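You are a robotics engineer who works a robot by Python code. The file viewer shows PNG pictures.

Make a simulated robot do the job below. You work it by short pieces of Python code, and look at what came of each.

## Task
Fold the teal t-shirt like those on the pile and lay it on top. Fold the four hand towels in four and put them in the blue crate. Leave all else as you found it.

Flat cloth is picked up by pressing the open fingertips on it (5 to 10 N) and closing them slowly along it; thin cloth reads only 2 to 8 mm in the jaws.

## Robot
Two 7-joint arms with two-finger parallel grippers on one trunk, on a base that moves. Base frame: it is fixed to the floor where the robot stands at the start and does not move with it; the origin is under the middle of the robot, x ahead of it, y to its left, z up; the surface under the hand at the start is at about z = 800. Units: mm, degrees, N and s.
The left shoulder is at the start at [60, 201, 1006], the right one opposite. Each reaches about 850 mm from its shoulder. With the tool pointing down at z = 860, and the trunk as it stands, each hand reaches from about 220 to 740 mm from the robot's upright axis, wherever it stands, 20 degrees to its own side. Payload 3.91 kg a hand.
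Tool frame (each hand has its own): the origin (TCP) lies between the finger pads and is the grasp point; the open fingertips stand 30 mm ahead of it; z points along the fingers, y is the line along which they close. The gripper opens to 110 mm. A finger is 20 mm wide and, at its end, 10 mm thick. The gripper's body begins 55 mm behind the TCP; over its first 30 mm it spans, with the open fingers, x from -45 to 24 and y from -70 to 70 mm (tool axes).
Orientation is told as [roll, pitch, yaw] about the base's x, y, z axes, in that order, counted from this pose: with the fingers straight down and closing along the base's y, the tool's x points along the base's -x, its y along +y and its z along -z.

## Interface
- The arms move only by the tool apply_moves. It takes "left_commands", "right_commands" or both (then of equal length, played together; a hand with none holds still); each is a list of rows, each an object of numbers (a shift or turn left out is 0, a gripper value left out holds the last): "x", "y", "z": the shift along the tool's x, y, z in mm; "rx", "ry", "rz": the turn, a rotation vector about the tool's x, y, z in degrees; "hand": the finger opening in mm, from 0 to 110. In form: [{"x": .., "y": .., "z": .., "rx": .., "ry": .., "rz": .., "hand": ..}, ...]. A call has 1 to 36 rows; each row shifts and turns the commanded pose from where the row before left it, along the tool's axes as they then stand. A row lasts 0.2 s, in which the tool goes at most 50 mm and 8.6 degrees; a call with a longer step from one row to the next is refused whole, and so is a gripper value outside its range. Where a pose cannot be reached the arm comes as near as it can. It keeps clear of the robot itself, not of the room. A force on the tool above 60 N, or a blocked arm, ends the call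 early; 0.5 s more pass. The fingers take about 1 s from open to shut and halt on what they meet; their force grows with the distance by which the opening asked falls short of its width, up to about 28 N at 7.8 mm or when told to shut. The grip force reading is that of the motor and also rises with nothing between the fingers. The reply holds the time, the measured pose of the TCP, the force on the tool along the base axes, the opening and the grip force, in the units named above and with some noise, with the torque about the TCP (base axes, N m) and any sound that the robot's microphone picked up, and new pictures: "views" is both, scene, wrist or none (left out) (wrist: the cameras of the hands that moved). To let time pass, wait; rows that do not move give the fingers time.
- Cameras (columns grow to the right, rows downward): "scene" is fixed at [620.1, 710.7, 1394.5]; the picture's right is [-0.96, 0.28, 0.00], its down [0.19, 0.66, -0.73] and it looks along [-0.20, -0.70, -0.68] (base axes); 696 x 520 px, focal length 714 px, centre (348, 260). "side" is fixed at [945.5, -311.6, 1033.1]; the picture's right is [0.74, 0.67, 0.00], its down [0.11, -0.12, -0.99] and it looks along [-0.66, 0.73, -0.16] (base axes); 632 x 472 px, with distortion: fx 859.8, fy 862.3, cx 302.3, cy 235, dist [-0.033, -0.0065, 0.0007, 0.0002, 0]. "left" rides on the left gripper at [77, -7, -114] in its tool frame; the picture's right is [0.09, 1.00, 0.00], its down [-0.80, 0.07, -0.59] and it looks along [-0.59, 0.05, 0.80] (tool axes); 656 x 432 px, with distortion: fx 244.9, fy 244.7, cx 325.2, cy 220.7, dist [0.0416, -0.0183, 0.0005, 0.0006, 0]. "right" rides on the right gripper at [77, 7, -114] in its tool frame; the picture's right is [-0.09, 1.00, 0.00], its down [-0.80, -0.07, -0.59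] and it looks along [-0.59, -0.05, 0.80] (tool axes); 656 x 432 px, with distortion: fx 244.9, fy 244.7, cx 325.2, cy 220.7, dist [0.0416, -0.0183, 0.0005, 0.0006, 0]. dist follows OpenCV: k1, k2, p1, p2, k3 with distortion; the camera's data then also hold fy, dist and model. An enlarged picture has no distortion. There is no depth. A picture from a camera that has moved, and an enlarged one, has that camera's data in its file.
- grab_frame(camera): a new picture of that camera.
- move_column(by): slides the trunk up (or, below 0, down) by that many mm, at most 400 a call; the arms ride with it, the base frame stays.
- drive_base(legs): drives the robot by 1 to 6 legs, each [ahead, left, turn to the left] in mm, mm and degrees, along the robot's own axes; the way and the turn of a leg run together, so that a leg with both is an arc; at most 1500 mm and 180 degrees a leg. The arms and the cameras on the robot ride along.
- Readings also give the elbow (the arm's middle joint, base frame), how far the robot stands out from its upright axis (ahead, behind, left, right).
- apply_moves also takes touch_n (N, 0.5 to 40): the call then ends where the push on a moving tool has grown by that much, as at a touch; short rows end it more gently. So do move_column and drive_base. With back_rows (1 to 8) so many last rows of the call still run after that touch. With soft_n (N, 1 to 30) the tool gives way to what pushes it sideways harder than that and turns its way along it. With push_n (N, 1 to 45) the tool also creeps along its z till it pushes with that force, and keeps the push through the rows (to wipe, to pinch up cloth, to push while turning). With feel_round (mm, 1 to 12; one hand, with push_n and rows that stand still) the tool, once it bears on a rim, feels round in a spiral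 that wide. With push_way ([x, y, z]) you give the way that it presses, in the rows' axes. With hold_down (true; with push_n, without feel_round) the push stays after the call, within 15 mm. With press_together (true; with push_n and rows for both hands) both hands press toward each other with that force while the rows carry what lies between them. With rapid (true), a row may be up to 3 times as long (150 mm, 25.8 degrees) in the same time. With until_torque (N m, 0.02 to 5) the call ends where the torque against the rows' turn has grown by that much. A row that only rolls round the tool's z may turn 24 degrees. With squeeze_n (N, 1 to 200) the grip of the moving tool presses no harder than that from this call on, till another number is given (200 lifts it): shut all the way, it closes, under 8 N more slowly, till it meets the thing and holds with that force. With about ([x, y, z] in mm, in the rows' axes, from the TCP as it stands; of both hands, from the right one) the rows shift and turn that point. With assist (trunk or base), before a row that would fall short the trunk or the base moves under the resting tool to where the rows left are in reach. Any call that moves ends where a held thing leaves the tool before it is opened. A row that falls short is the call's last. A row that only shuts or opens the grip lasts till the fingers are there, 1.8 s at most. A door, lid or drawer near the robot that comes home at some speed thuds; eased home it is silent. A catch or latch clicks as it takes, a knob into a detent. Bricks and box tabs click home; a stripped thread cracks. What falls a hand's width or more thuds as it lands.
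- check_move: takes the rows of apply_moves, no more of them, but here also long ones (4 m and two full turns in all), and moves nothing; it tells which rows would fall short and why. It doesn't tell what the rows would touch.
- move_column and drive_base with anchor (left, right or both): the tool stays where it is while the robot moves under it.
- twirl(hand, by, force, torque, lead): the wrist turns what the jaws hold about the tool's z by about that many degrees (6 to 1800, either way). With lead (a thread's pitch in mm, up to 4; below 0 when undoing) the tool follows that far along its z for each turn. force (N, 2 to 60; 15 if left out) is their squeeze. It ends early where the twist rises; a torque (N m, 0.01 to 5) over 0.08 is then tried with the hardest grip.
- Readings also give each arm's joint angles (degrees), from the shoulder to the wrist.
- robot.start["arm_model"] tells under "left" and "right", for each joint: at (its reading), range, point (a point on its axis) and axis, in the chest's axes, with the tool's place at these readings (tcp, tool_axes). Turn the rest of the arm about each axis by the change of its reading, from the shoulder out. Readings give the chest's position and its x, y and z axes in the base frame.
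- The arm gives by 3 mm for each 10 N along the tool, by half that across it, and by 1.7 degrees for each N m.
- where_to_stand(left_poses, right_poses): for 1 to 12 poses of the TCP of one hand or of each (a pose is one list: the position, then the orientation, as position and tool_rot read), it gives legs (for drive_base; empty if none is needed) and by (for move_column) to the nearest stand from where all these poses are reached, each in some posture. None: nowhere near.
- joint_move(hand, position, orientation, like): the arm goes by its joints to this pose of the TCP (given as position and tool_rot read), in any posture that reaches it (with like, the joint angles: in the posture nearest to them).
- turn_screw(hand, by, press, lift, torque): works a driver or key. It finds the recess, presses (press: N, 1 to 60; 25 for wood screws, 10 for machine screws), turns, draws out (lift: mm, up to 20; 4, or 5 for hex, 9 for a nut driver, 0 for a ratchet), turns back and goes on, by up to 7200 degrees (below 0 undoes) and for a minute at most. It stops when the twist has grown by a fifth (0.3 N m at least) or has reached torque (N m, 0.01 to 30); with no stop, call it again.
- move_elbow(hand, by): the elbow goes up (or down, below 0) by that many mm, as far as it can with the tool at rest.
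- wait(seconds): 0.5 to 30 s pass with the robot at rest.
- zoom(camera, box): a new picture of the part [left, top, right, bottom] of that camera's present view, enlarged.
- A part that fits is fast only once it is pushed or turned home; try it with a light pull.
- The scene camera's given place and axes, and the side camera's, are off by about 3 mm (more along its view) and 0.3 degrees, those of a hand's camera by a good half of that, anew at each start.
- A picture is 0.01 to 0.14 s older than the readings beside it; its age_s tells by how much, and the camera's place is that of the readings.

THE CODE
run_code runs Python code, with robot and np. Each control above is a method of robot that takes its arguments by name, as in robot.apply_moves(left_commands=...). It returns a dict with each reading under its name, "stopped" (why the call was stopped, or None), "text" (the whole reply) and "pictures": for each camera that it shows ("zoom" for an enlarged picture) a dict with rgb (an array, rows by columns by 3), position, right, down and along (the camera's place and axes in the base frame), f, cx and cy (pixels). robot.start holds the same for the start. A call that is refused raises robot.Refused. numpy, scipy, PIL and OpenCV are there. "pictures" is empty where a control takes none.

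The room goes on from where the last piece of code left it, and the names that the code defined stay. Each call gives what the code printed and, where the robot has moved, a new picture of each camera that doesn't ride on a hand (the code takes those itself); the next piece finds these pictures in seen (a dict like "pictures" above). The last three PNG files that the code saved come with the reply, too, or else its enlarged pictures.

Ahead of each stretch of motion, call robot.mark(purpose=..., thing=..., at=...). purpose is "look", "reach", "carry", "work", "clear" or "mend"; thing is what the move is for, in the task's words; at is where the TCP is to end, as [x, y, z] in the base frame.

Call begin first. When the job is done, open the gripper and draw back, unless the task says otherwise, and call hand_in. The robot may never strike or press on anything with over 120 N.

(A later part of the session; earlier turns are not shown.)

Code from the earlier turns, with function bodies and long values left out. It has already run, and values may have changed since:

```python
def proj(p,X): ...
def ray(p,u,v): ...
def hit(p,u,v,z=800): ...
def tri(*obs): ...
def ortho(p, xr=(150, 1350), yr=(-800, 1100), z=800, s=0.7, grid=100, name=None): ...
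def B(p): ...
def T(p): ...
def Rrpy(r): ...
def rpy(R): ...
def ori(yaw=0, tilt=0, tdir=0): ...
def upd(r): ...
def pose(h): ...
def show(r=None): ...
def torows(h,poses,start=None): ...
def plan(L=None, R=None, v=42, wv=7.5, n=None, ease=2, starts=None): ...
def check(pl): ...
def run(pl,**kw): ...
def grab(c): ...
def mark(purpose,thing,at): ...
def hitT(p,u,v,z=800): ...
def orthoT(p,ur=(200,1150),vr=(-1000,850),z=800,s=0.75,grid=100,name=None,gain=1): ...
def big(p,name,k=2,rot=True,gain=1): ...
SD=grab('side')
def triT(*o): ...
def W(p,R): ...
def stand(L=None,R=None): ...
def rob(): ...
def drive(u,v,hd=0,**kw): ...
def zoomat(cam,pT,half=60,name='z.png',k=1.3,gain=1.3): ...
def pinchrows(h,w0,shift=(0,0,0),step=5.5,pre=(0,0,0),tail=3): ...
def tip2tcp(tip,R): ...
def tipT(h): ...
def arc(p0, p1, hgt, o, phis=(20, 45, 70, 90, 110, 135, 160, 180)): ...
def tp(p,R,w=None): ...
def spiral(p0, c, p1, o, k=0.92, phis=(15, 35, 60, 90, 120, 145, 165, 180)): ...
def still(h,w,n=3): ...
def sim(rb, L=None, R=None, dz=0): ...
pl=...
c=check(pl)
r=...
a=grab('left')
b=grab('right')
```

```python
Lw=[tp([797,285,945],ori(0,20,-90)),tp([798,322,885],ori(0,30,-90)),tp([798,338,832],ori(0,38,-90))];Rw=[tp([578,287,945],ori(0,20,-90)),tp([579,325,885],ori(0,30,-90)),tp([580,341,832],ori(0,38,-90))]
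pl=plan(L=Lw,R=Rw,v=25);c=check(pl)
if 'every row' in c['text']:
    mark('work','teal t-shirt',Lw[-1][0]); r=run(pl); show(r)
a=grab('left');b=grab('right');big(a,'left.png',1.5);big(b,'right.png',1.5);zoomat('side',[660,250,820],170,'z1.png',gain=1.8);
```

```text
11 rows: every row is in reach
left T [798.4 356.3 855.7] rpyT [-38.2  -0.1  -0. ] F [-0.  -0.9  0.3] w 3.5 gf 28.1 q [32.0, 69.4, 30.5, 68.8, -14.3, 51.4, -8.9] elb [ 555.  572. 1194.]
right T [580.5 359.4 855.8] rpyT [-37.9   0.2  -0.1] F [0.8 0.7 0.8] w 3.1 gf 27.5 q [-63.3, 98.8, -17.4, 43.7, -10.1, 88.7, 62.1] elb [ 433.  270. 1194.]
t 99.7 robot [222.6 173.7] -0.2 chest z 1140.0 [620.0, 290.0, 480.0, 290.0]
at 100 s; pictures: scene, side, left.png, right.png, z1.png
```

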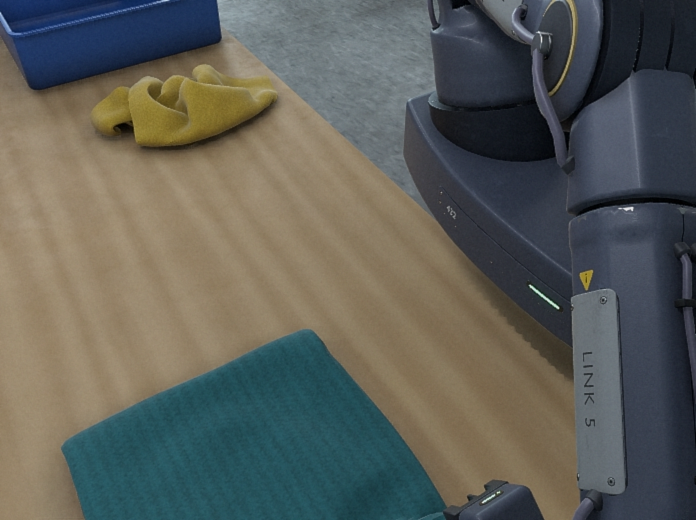

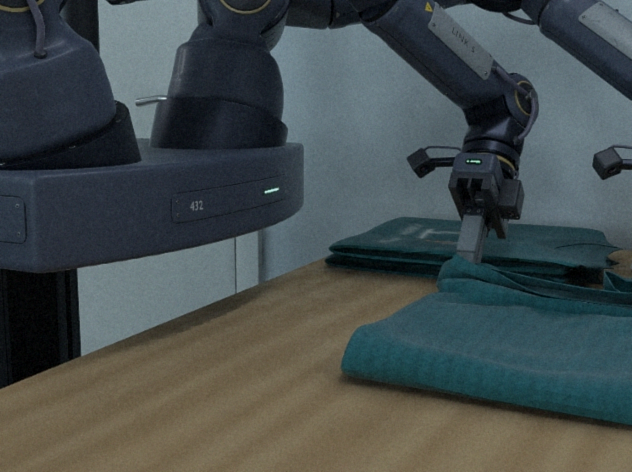

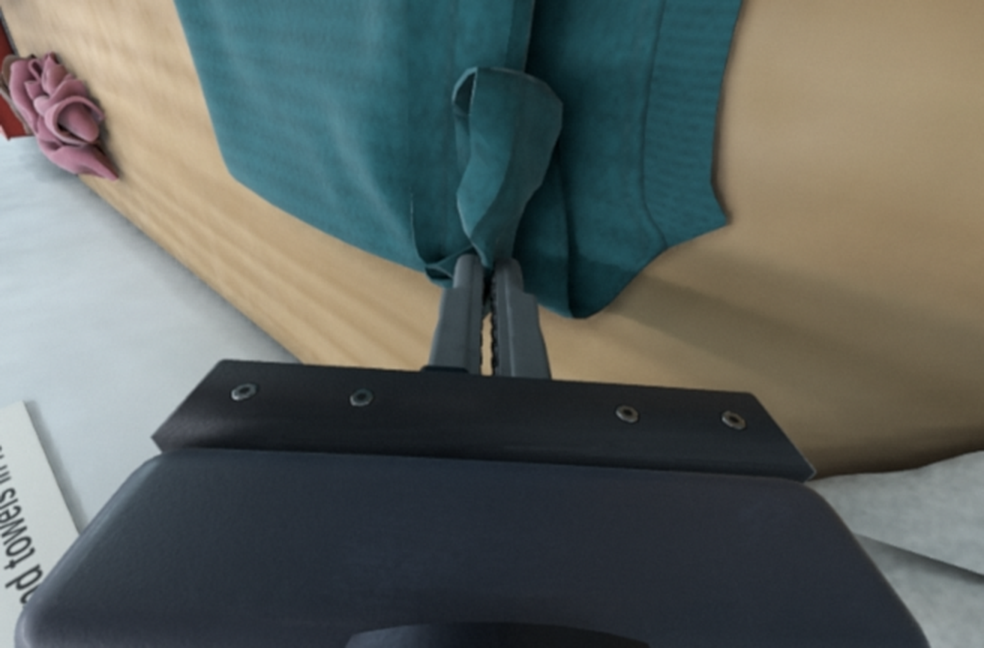

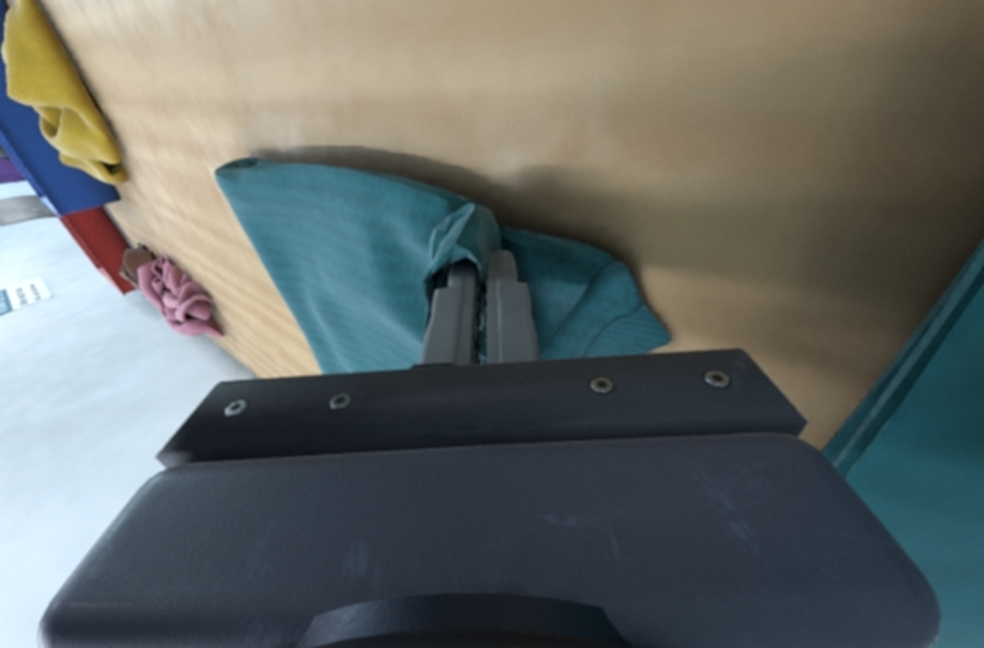

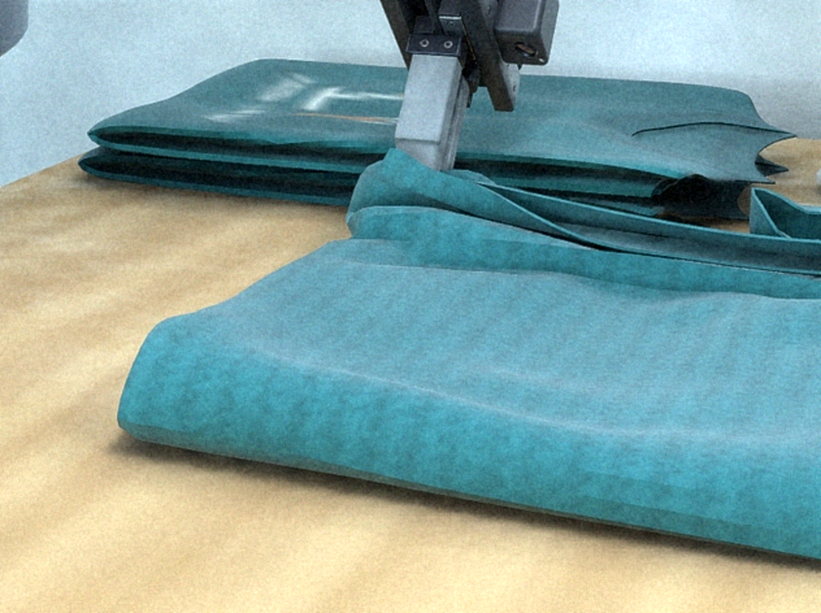

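```python
o=ori(0,38,-90)
mark('clear','teal t-shirt',[798,330,990])
pl=plan(L=[tp([798,385,862],o,22),tp([798,380,920],ori(0,20,-90),22),tp([760,300,980],ori(0),22)],R=[tp([580,388,862],o,22),tp([580,383,920],ori(0,20,-90),22),tp([560,280,980],ori(0),22)],v=30)
p0=plan(L=[tp([798,345,834],o,20)],R=[tp([580,348,834],o,20)],n=2)
r=run({h:p0[h]+[dict(x=0.)] for h in p0})
r=run(plan(L=[tp([798,385,862],o),tp([798,380,920],ori(0,20,-90)),tp([770,300,980],ori(0))],R=[tp([580,388,862],o),tp([580,383,920],ori(0,20,-90)),tp([560,280,980],ori(0))],v=35)); show(r)
a=grab('left');b=grab('right');big(a,'left.png',1.5);big(b,'right.png',1.5);zs=zoomat('side',[690,330,820],120,'z1.png',gain=1.8);
```

```text
left T [ 769.3  301.  1010.4] rpyT [-0.4  0.1 -0. ] F [-0.1 -0.1  0.2] w 19.6 gf 0.2 q [-1.8, 46.7, 14.6, 80.9, -34.1, 62.6, 31.3] elb [ 531.  446. 1360.]
right T [ 559.7  279.4 1010. ] rpyT [0.1 0.  0.3] F [-0.1  0.2  0. ] w 20.3 gf 0.1 q [-58.0, 48.1, -12.4, 99.9, -5.3, 47.8, 51.7] elb [ 414.   95. 1425.]
t 103.4 robot [222.6 173.7] -0.2 chest z 1139.3 [600.0, 290.0, 350.0, 300.0]
at 103 s; pictures: scene, side, left.png, right.png, z1.png
```

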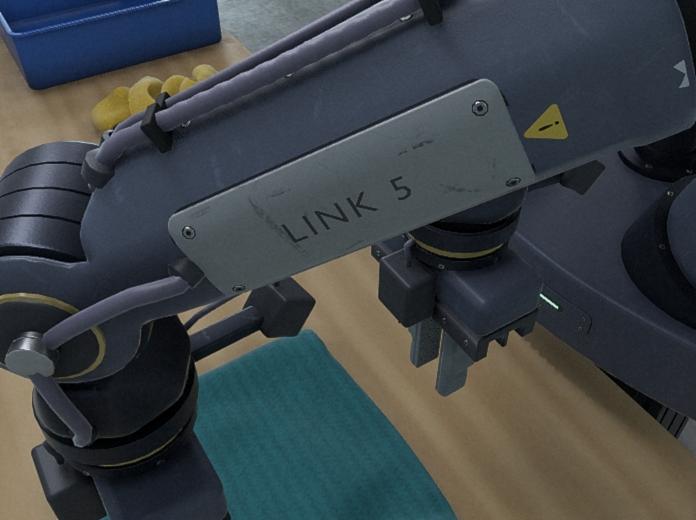

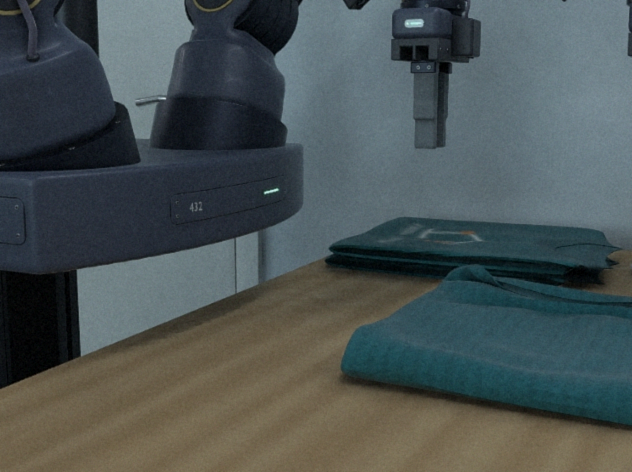

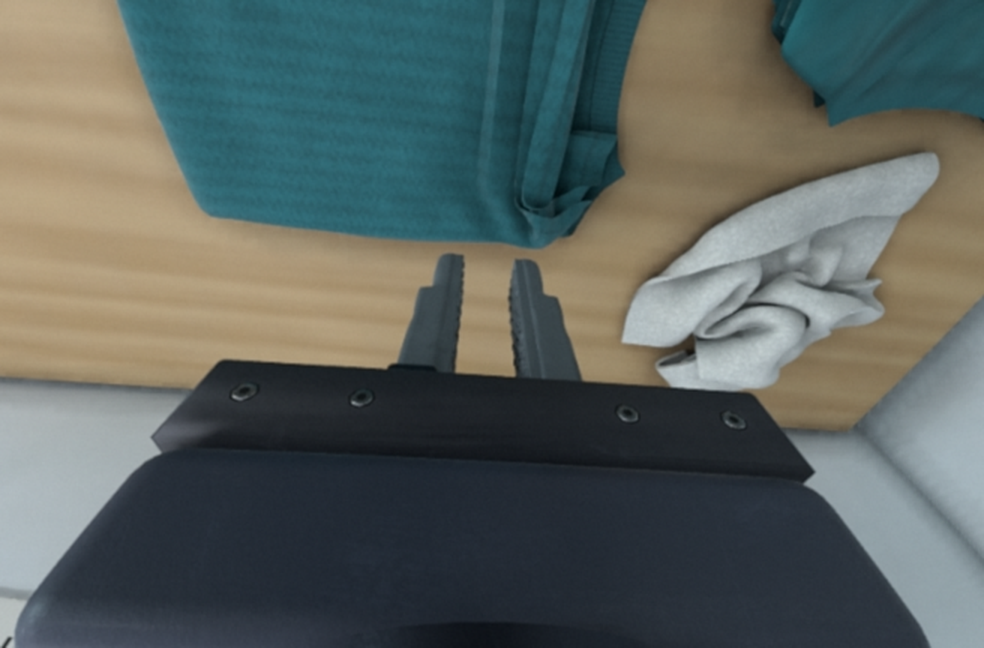

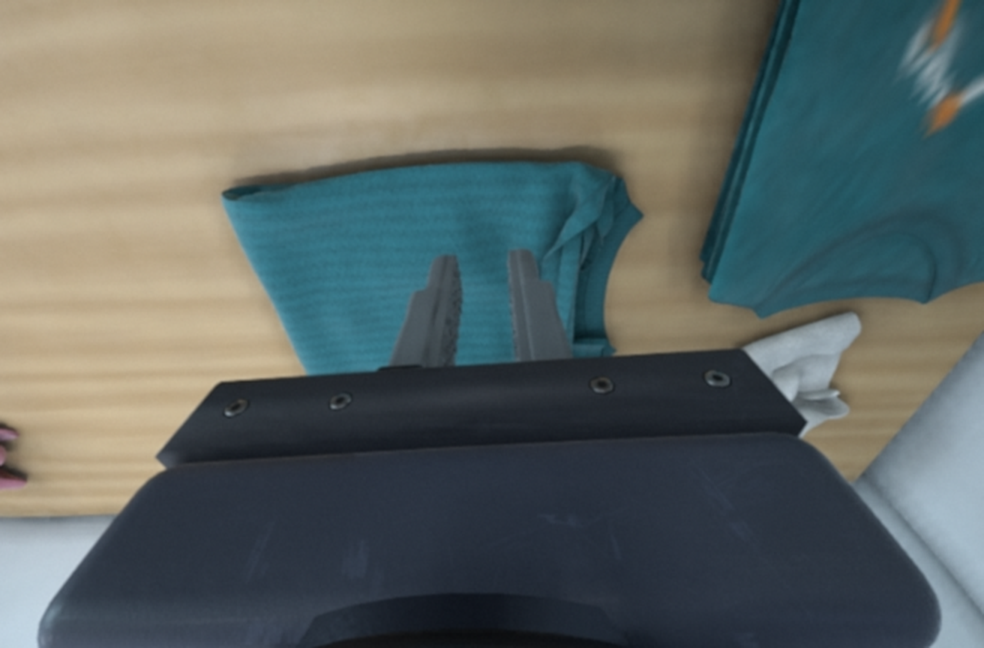

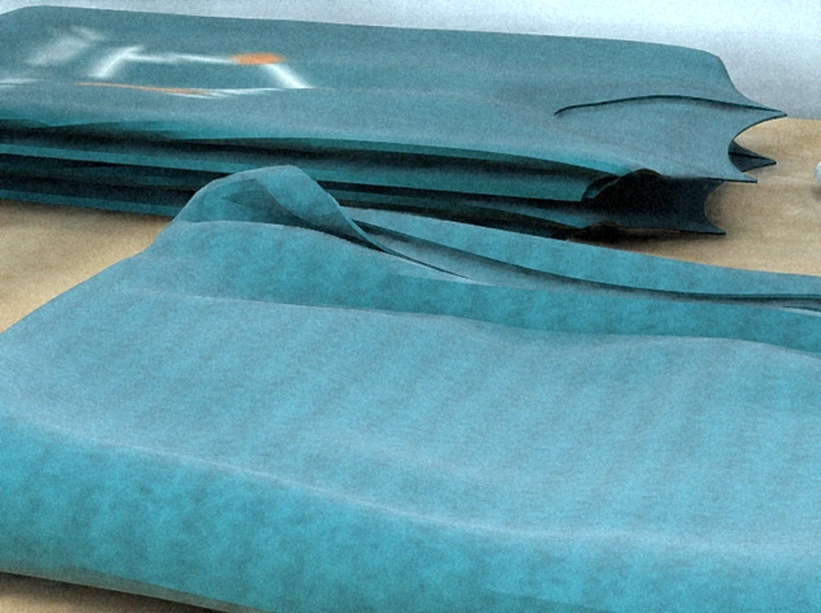

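```python
print('fold',hitT(b,223/1.5,195/1.5,814).round(),hitT(a,203/1.5,210/1.5,814).round(),hitT(a,118/1.5,0,814).round(),hitT(b,305/1.5,370/1.5,814).round())
def onplane(p,u,v,ax,val):
    d=T(ray(p,u,v));o=T(p['position']);return (o+d*(val-o[ax])/d[ax]).round()
print('room corner',onplane(a,984/1.5,545/1.5,0,1099),onplane(a,900/1.5,470/1.5,0,1099),onplane(b,930/1.5,560/1.5,0,1099))
print('handle',onplane(SD,203,100,1,850),onplane(SD,137,102,1,790))
oP=ori(0,15,90)
check(plan(L=[tp([790,77,900],oP),tp([790,77,806],oP)],R=[tp([585,77,900],oP),tp([585,77,806],oP)]))
def pair(c,yaw,half=102.5):
    d=half*np.array([np.cos(np.radians(yaw)),np.sin(np.radians(yaw)),0]); c=np.array(c,float); return c+d,c-d
Lw=[];Rw=[]
for c,yaw,t in [([688,150,960],0,0),([688,250,1150],15,10),([720,260,1230],60,30)]:
    l,r_=pair(c,yaw);o=ori(yaw,t,yaw-90);Lw.append(tp(l,o));Rw.append(tp(r_,o))
check(plan(L=Lw,R=Rw))
Lw=[];Rw=[]
for c,yaw,t in [([600,560,1230],90,35),([700,606,1200],90,45),([560,606,1040],90,35),([365,606,855],90,28)]:
    l,r_=pair(c,yaw);o=ori(yaw,t,0);Lw.append(tp(l,o));Rw.append(tp(r_,o))
sim((55,295,30),L=Lw,R=Rw);
```

```text
fold [557.  64. 814.] [817.  64. 814.] [684.  58. 814.] [750.  57. 814.]
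room corner [1099.  915.  921.] [1099.  895.  821.] [1099.  854.  896.]
handle [ -83.  850. 1020.] [-193.  790. 1016.]
11 rows: every row is in reach
18 rows: every row is in reach
27 rows: every row is in reach
at 103 s; pictures: scene, side
```

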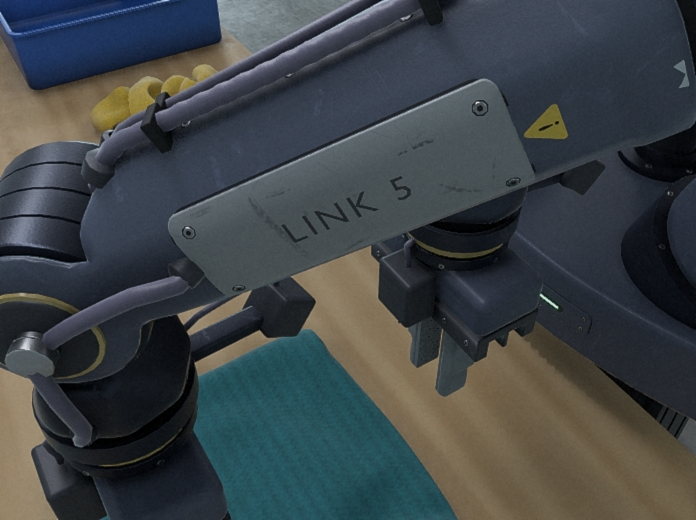

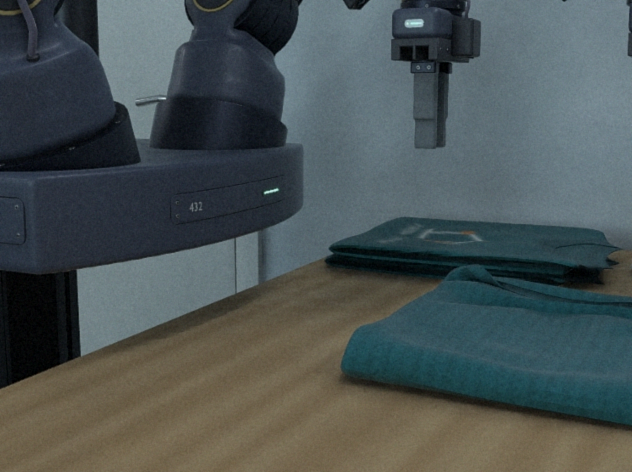

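```python
oP=ori(0,14,90)
pl=plan(L=[tp([790,80,900],oP,50),tp([790,76,838],oP,50)],R=[tp([585,80,900],oP,50),tp([585,76,838],oP,50)])
mark('reach','teal t-shirt',tp([790,76,812],oP)[0]); r=run(pl); show(r)
a=grab('left');b=grab('right');big(a,'left.png',1.5);big(b,'right.png',1.5)
```

```text
left T [790.9  69.5 866.2] rpyT [14.3 -0.2  0.2] F [-0.3  0.2  0.2] w 50.4 gf 0.0 q [-29.2, 91.5, 6.5, 34.0, -36.9, 77.1, 46.6] elb [ 577.  215. 1187.]
right T [584.9  68.5 867.4] rpyT [14.  -0.1 -0. ] F [-0.2 -0.1 -0.2] w 50.0 gf 0.1 q [-9.9, 48.8, -6.7, 122.5, -6.3, 9.4, 11.1] elb [ 530.  -64. 1364.]
t 106.6 robot [222.6 173.7] -0.2 chest z 1139.3 [620.0, 290.0, 300.0, 300.0]
at 107 s; pictures: scene, side, left.png, right.png
```

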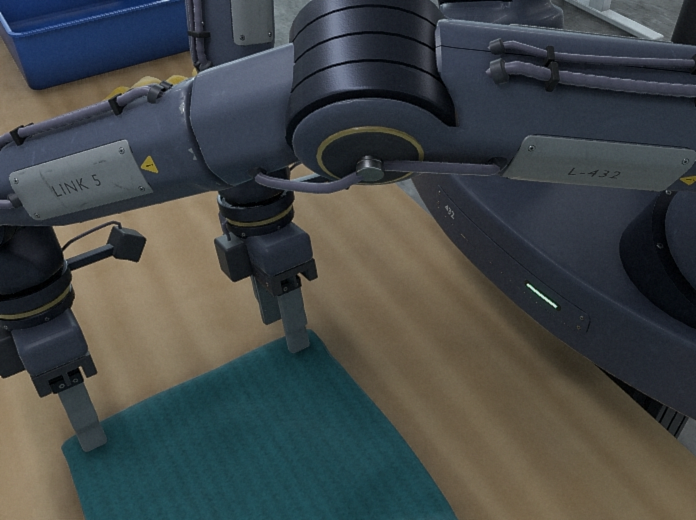

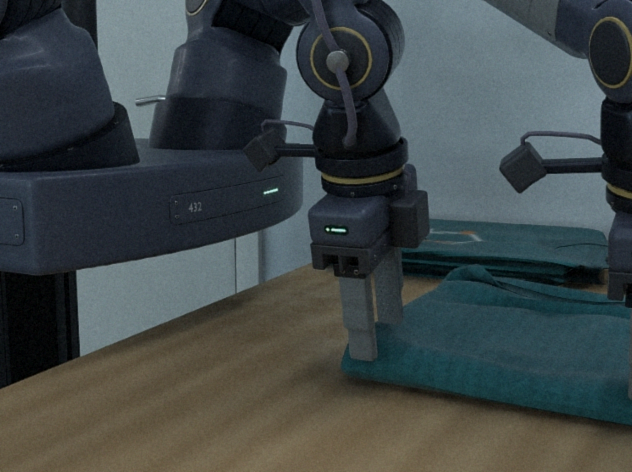

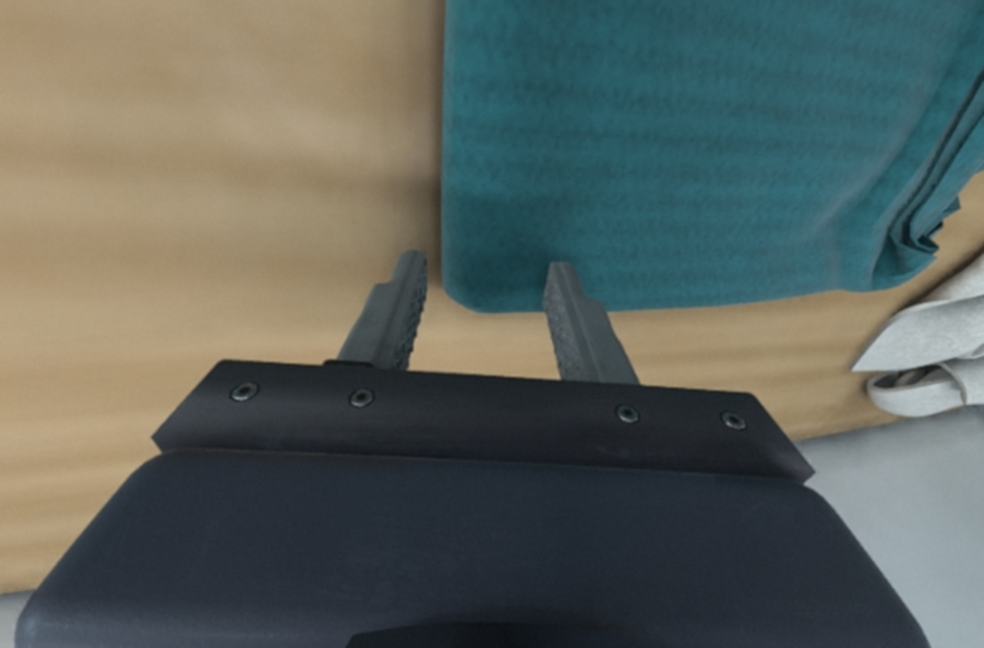

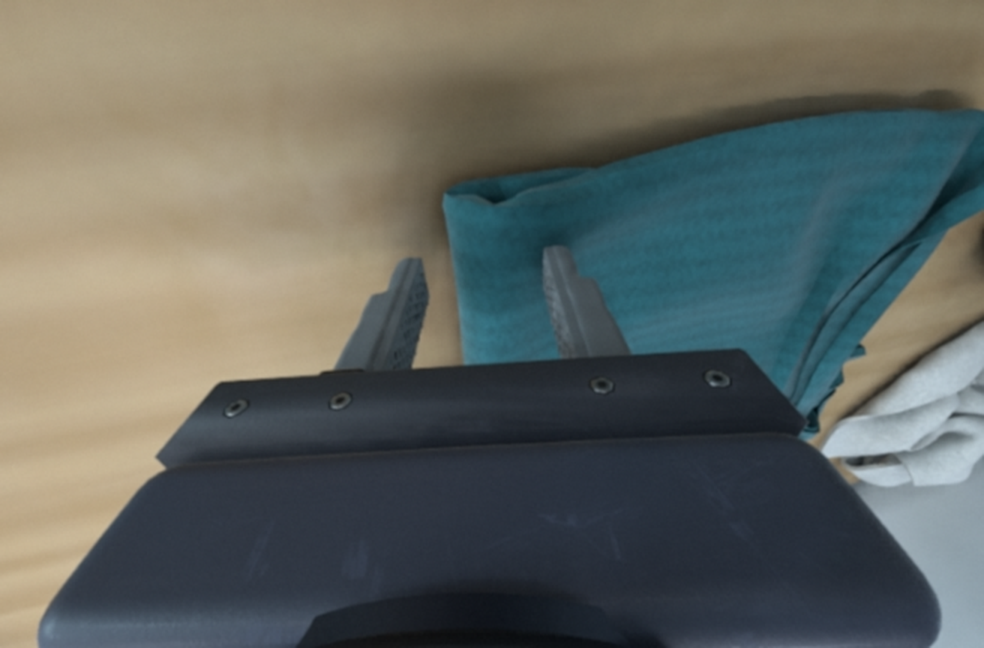

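```python
print(hitT(a,442/1.5,250/1.5,814),hitT(b,455/1.5,260/1.5,814))
mark('reach','teal t-shirt',[790,82,838])
r=run(plan(L=[tp([790,77,813],oP)],R=[tp([585,78,813],oP)],v=20,ease=0))
r=run({'left':pinchrows('left',50,(0,12,-2),step=5),'right':pinchrows('right',50,(0,12,-2),step=5)},push_n=7); show(r); print(tipT('left'),tipT('right'))
zoomat('left',tipT('left'),130,'z1.png');zoomat('right',tipT('right'),130,'z2.png');zoomat('side',tipT('right'),80,'z3.png',gain=1.8);
```

```text
[788.53224145  60.19488582 814.        ] [585.38675369  65.1863143  814.        ]
left T [789.9  83.3 837. ] rpyT [13.8  0.2 -0. ] F [-1.2 -1.1  6.6] w 8.8 gf 18.0 q [-26.3, 92.9, 8.2, 36.2, -39.7, 73.7, 47.0] elb [ 585.  227. 1175.]
right T [584.5  83.4 838.7] rpyT [14.1  0.2 -0.1] F [-0.5 -1.7  8.3] w 8.0 gf 21.8 q [-10.5, 55.3, -6.5, 120.0, -5.6, 5.8, 11.9] elb [ 553.  -48. 1338.]
t 110.9 robot [222.6 173.7] -0.2 chest z 1139.7 [620.0, 290.0, 290.0, 290.0]
[789.78827484  90.48788723 807.8661491 ] [584.43746438  90.67741172 809.60401681]
at 111 s; pictures: scene, side, z1.png, z2.png, z3.png
```

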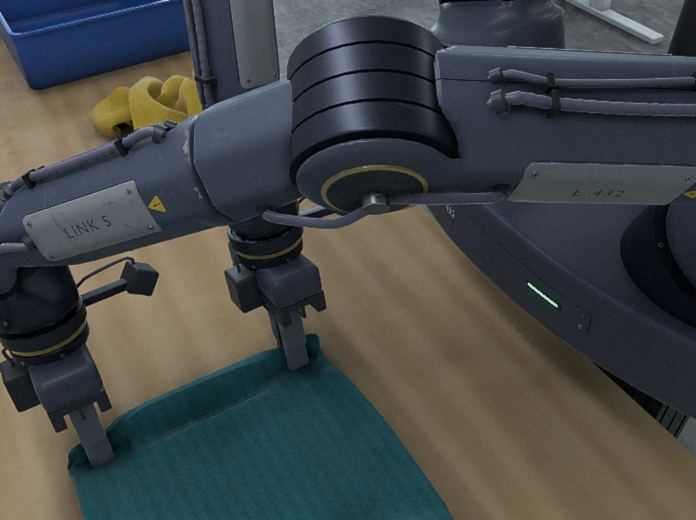

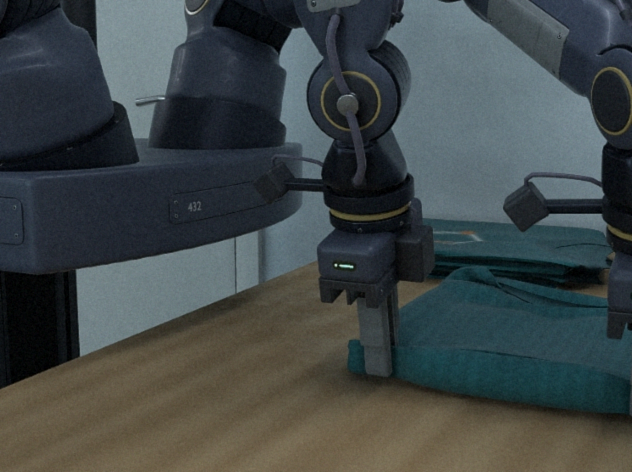

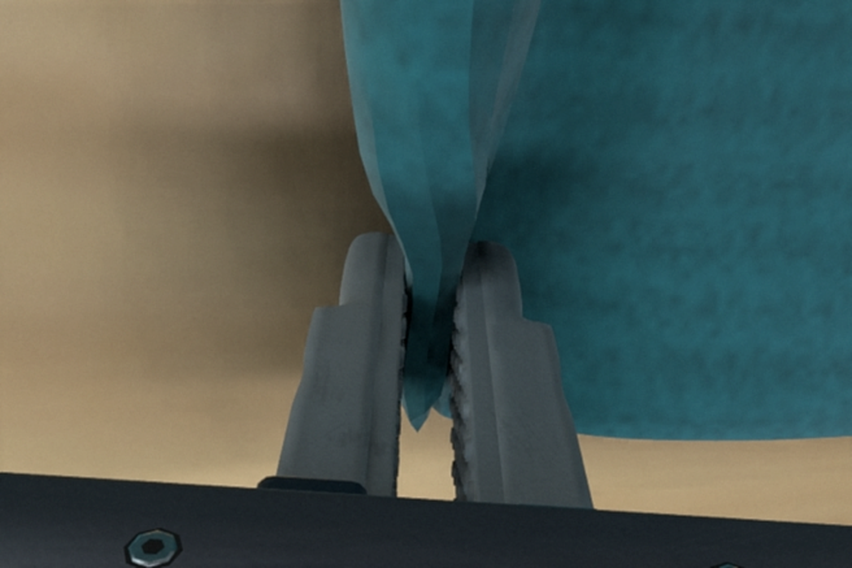

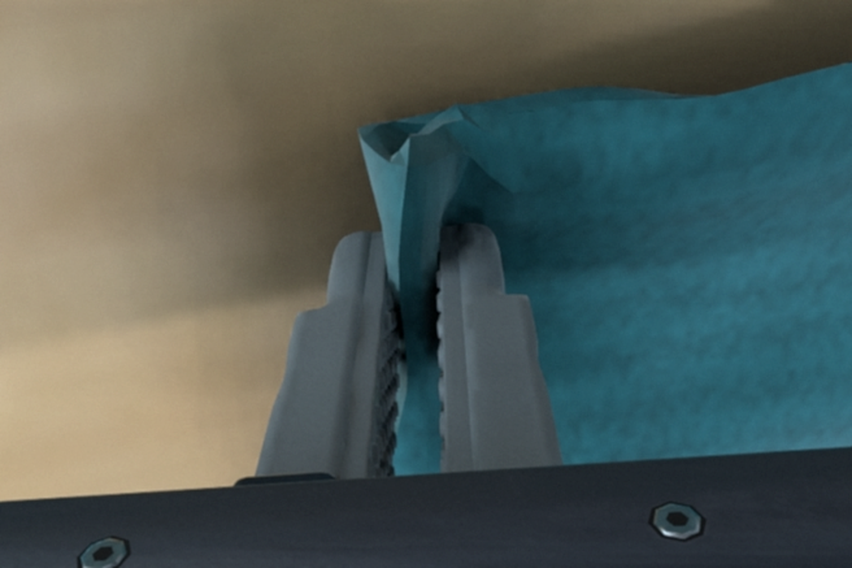

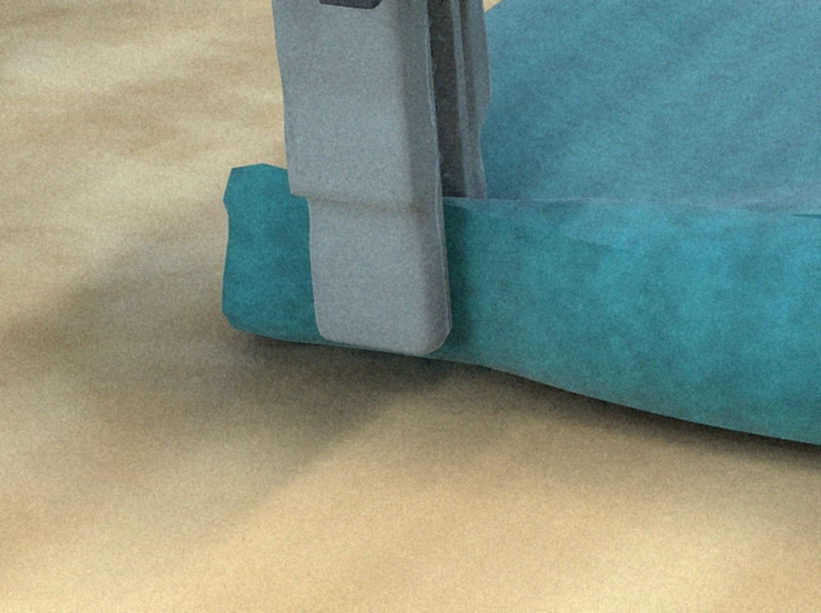

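```python
Lw=[];Rw=[]
for c,yaw,t in [([688,135,930],0,0),([690,215,1075],0,10),([705,245,1160],12,18),([770,235,1215],40,26),([815,224,1230],60,32)]:
    l,r_=pair(c,yaw,103);o=ori(yaw,t,yaw-90);Lw.append(tp(l,o));Rw.append(tp(r_,o))
pl=plan(L=Lw,R=Rw,v=32,wv=5.5);c=check(pl)
if 'every row' in c['text']:
    mark('carry','teal t-shirt',Lw[-1][0]); r=run(pl); show(r)
a=grab('left');b=grab('right');big(a,'left.png',1.5);big(b,'right.png',1.5)
```

```text
24 rows: every row is in reach
left T [ 852.   319.8 1252.7] rpyT [-32.2  -0.4  59.7] F [ 0.1 -0.5 -0.4] w 7.7 gf 15.1 q [-3.9, 30.5, 13.4, 64.0, -18.3, 60.4, 74.4] elb [ 455.  464. 1418.]
right T [ 748.6  142.8 1253.4] rpyT [-32.2  -0.3  59.8] F [ 0.7  0.3 -0.6] w 7.0 gf 18.6 q [-52.9, 34.2, -20.7, 73.9, -35.4, 72.5, -18.9] elb [ 395.   19. 1454.]
t 116.9 robot [222.6 173.7] -0.2 chest z 1139.6 [660.0, 290.0, 360.0, 300.0]
at 117 s; pictures: scene, side, left.png, right.png
```

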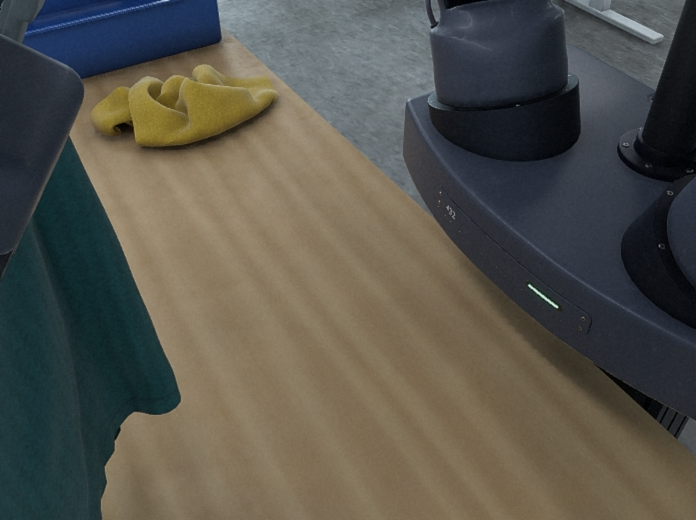

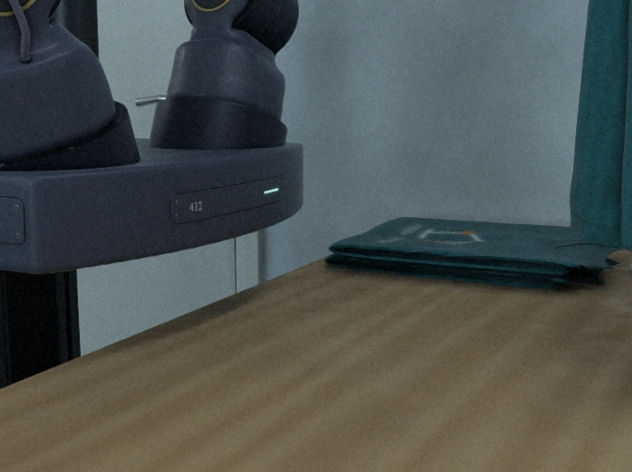

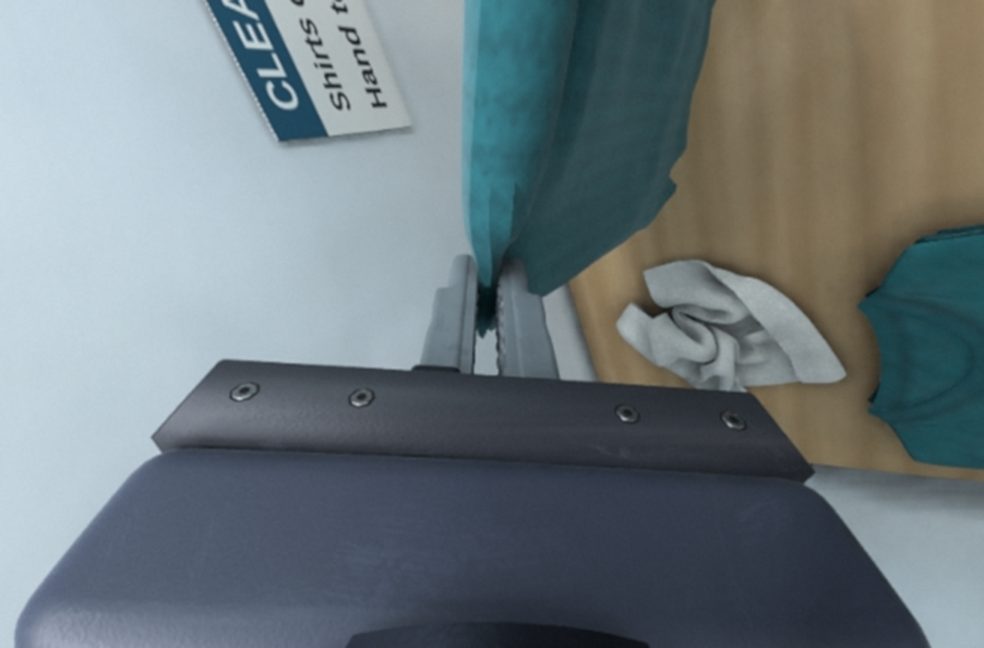

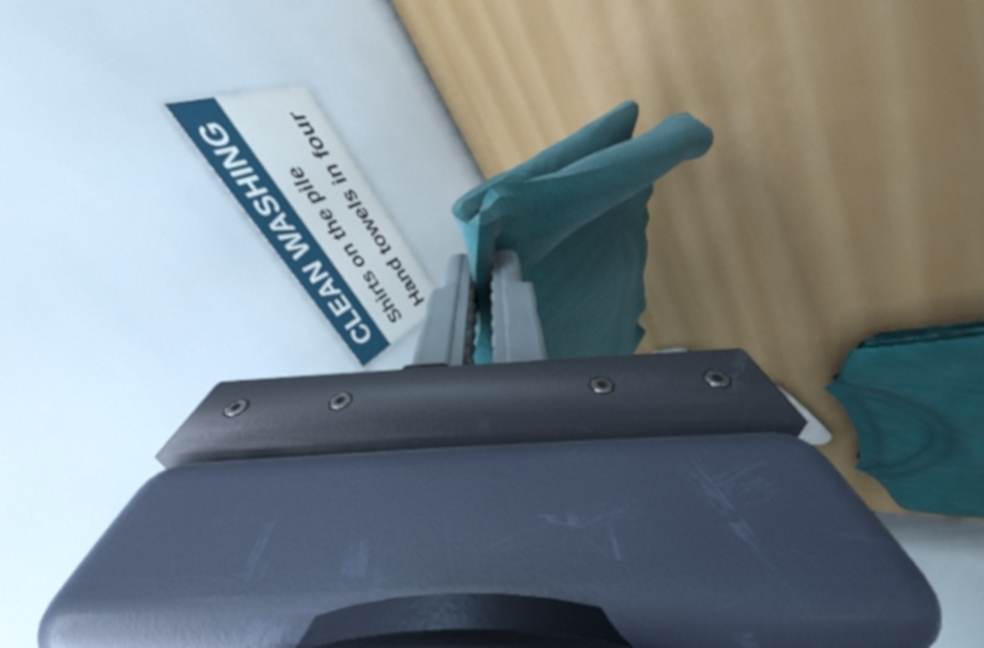

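```python
mark('carry','teal t-shirt',[530,712,1253])
r=drive(60,272,30); show(r); print(tipT('left'),tipT('right'))
a=grab('left');b=grab('right');big(a,'left.png',1.5);big(b,'right.png',1.5); sd=grab('side'); big(sd,'sd.png',2,gain=1.8)
```

```text
left T [ 531.8  716.6 1252.5] rpyT [-32.1  -0.3  90.2] F [ 0.5 -0.4 -0.3] w 7.7 gf 15.1 q [-4.1, 30.5, 13.3, 64.0, -18.4, 60.5, 74.9] elb [ 117.  641. 1418.]
right T [ 531.   511.7 1253.3] rpyT [-32.2  -0.2  90. ] F [ 0.8  0.6 -0.5] w 7.0 gf 18.5 q [-52.9, 34.2, -20.7, 74.0, -35.4, 72.5, -18.8] elb [ 288.  227. 1454.]
t 119.6 robot [ 56.6 274.1] 29.7 chest z 1139.6 [660.0, 290.0, 360.0, 300.0]
[ 547.73499946  716.79720558 1227.08669072] [ 547.02481514  511.73867208 1227.91435968]
at 121 s; pictures: scene, side, left.png, right.png, sd.png
```

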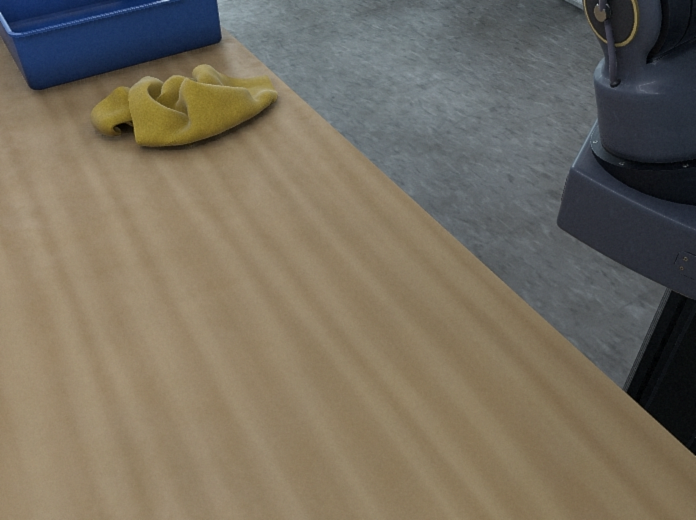

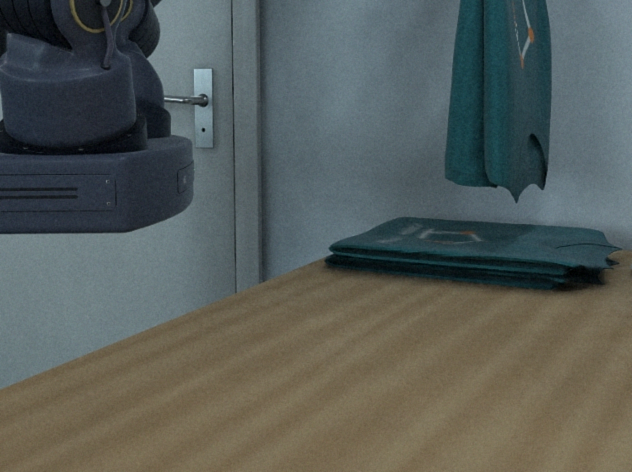

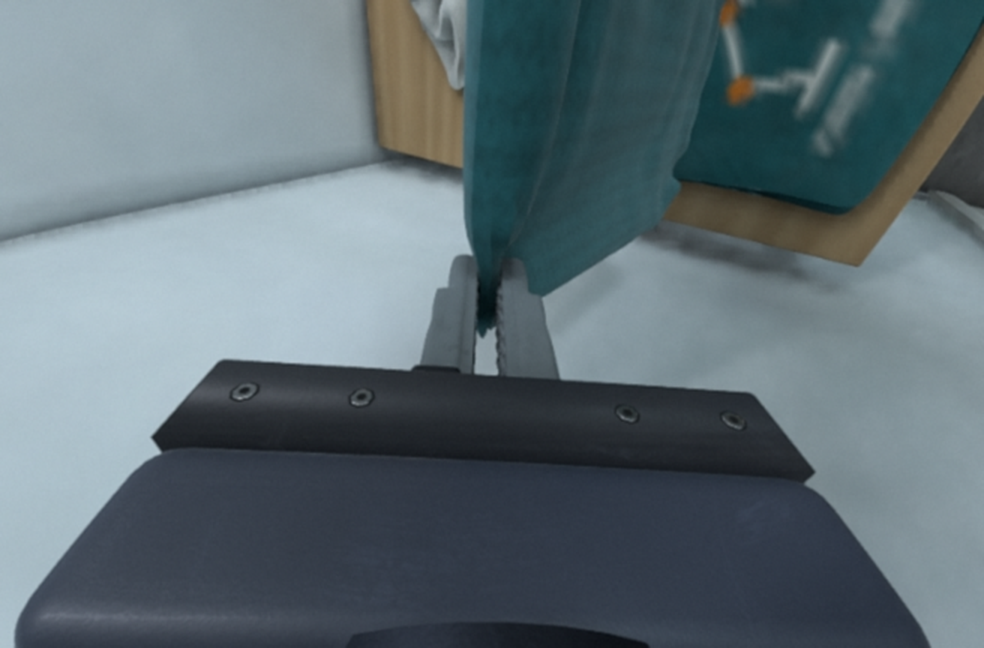

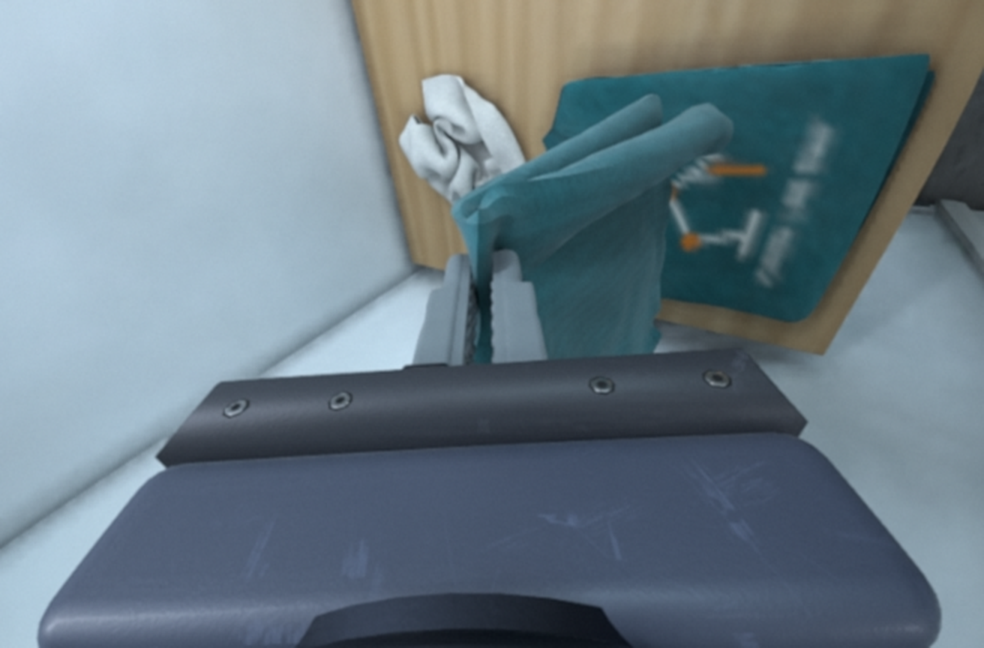

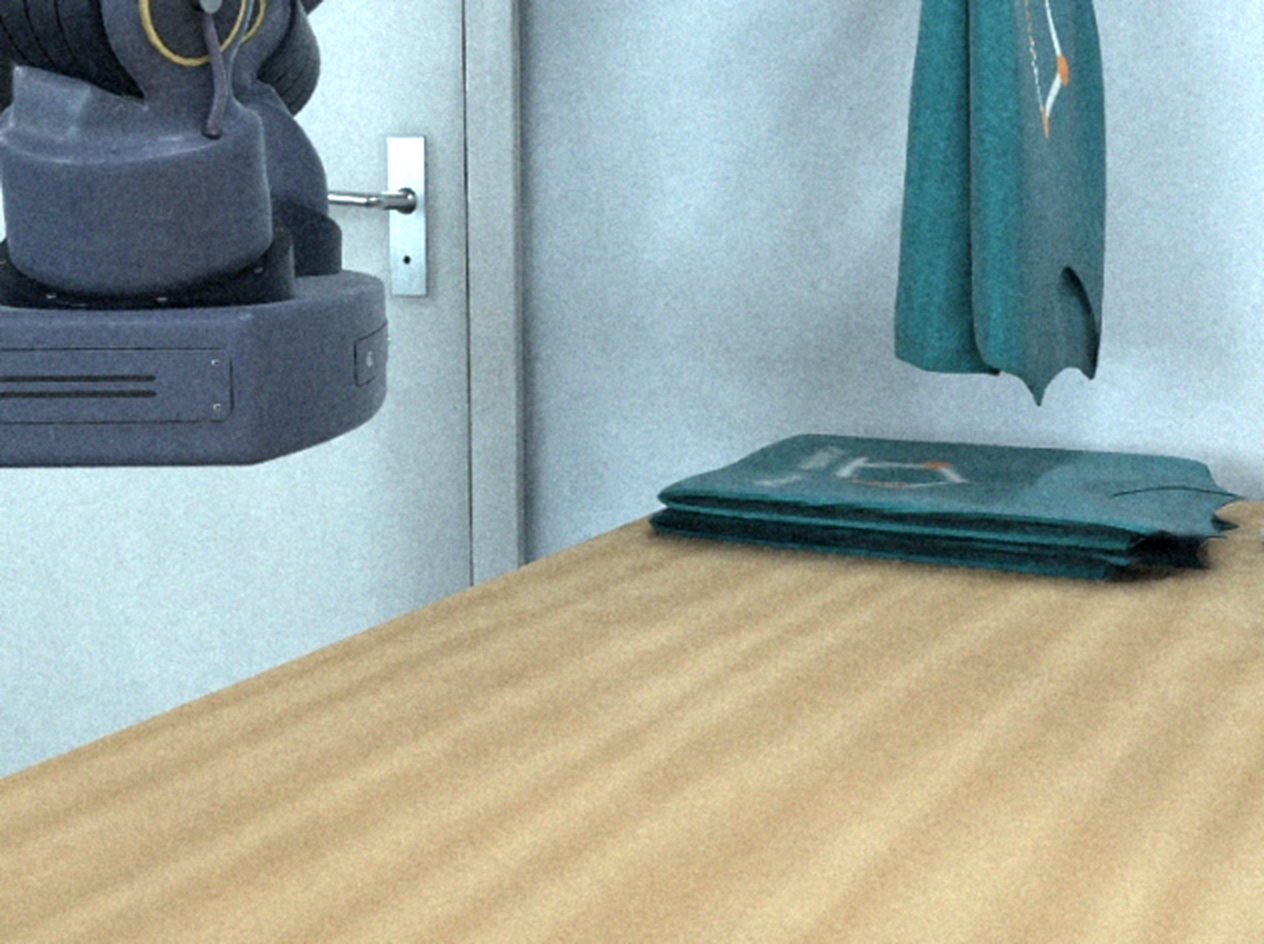

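```python
def lay(pts):
    Lw=[];Rw=[]
    for u,z,t in pts:
        l,r_=pair([u,610,z],90,103);o=ori(90,t,0);Lw.append(tp(l,o));Rw.append(tp(r_,o))
    return Lw,Rw
Lw,Rw=lay([(660,1222,42),(714,1195,48),(700,1150,48),(650,1118,45),(590,1075,42)])
L2,R2=lay([(470,965,35),(405,900,30),(378,864,28)])
c=check(plan(L=Lw+L2,R=Rw+R2,v=25))
if 'every row' in c['text']:
    mark('carry','teal t-shirt',L2[-1][0]); r=run(plan(L=Lw,R=Rw,v=22)); show(r)
b=grab('right');big(b,'right.png',1.5); zoomat('side',[620,600,900],150,'z3.png',gain=1.8);
```

```text
28 rows: every row is in reach
left T [ 569.3  713.8 1097.1] rpyT [-42.1   0.2  89.8] F [ 0.3 -0.8  0. ] w 7.7 gf 15.0 q [3.9, 39.6, 13.8, 82.1, -19.0, 24.1, 72.6] elb [ 149.  676. 1380.]
right T [ 569.7  507.1 1097.5] rpyT [-42.1   0.   90.1] F [ 0.6  0.4 -0.2] w 7.0 gf 19.1 q [-53.3, 46.1, -30.0, 93.0, -50.0, 43.2, 3.5] elb [ 288.  291. 1428.]
t 126.1 robot [ 56.7 274.1] 29.6 chest z 1140.3 [690.0, 290.0, 380.0, 300.0]
at 126 s; pictures: scene, side, right.png, z3.png
```

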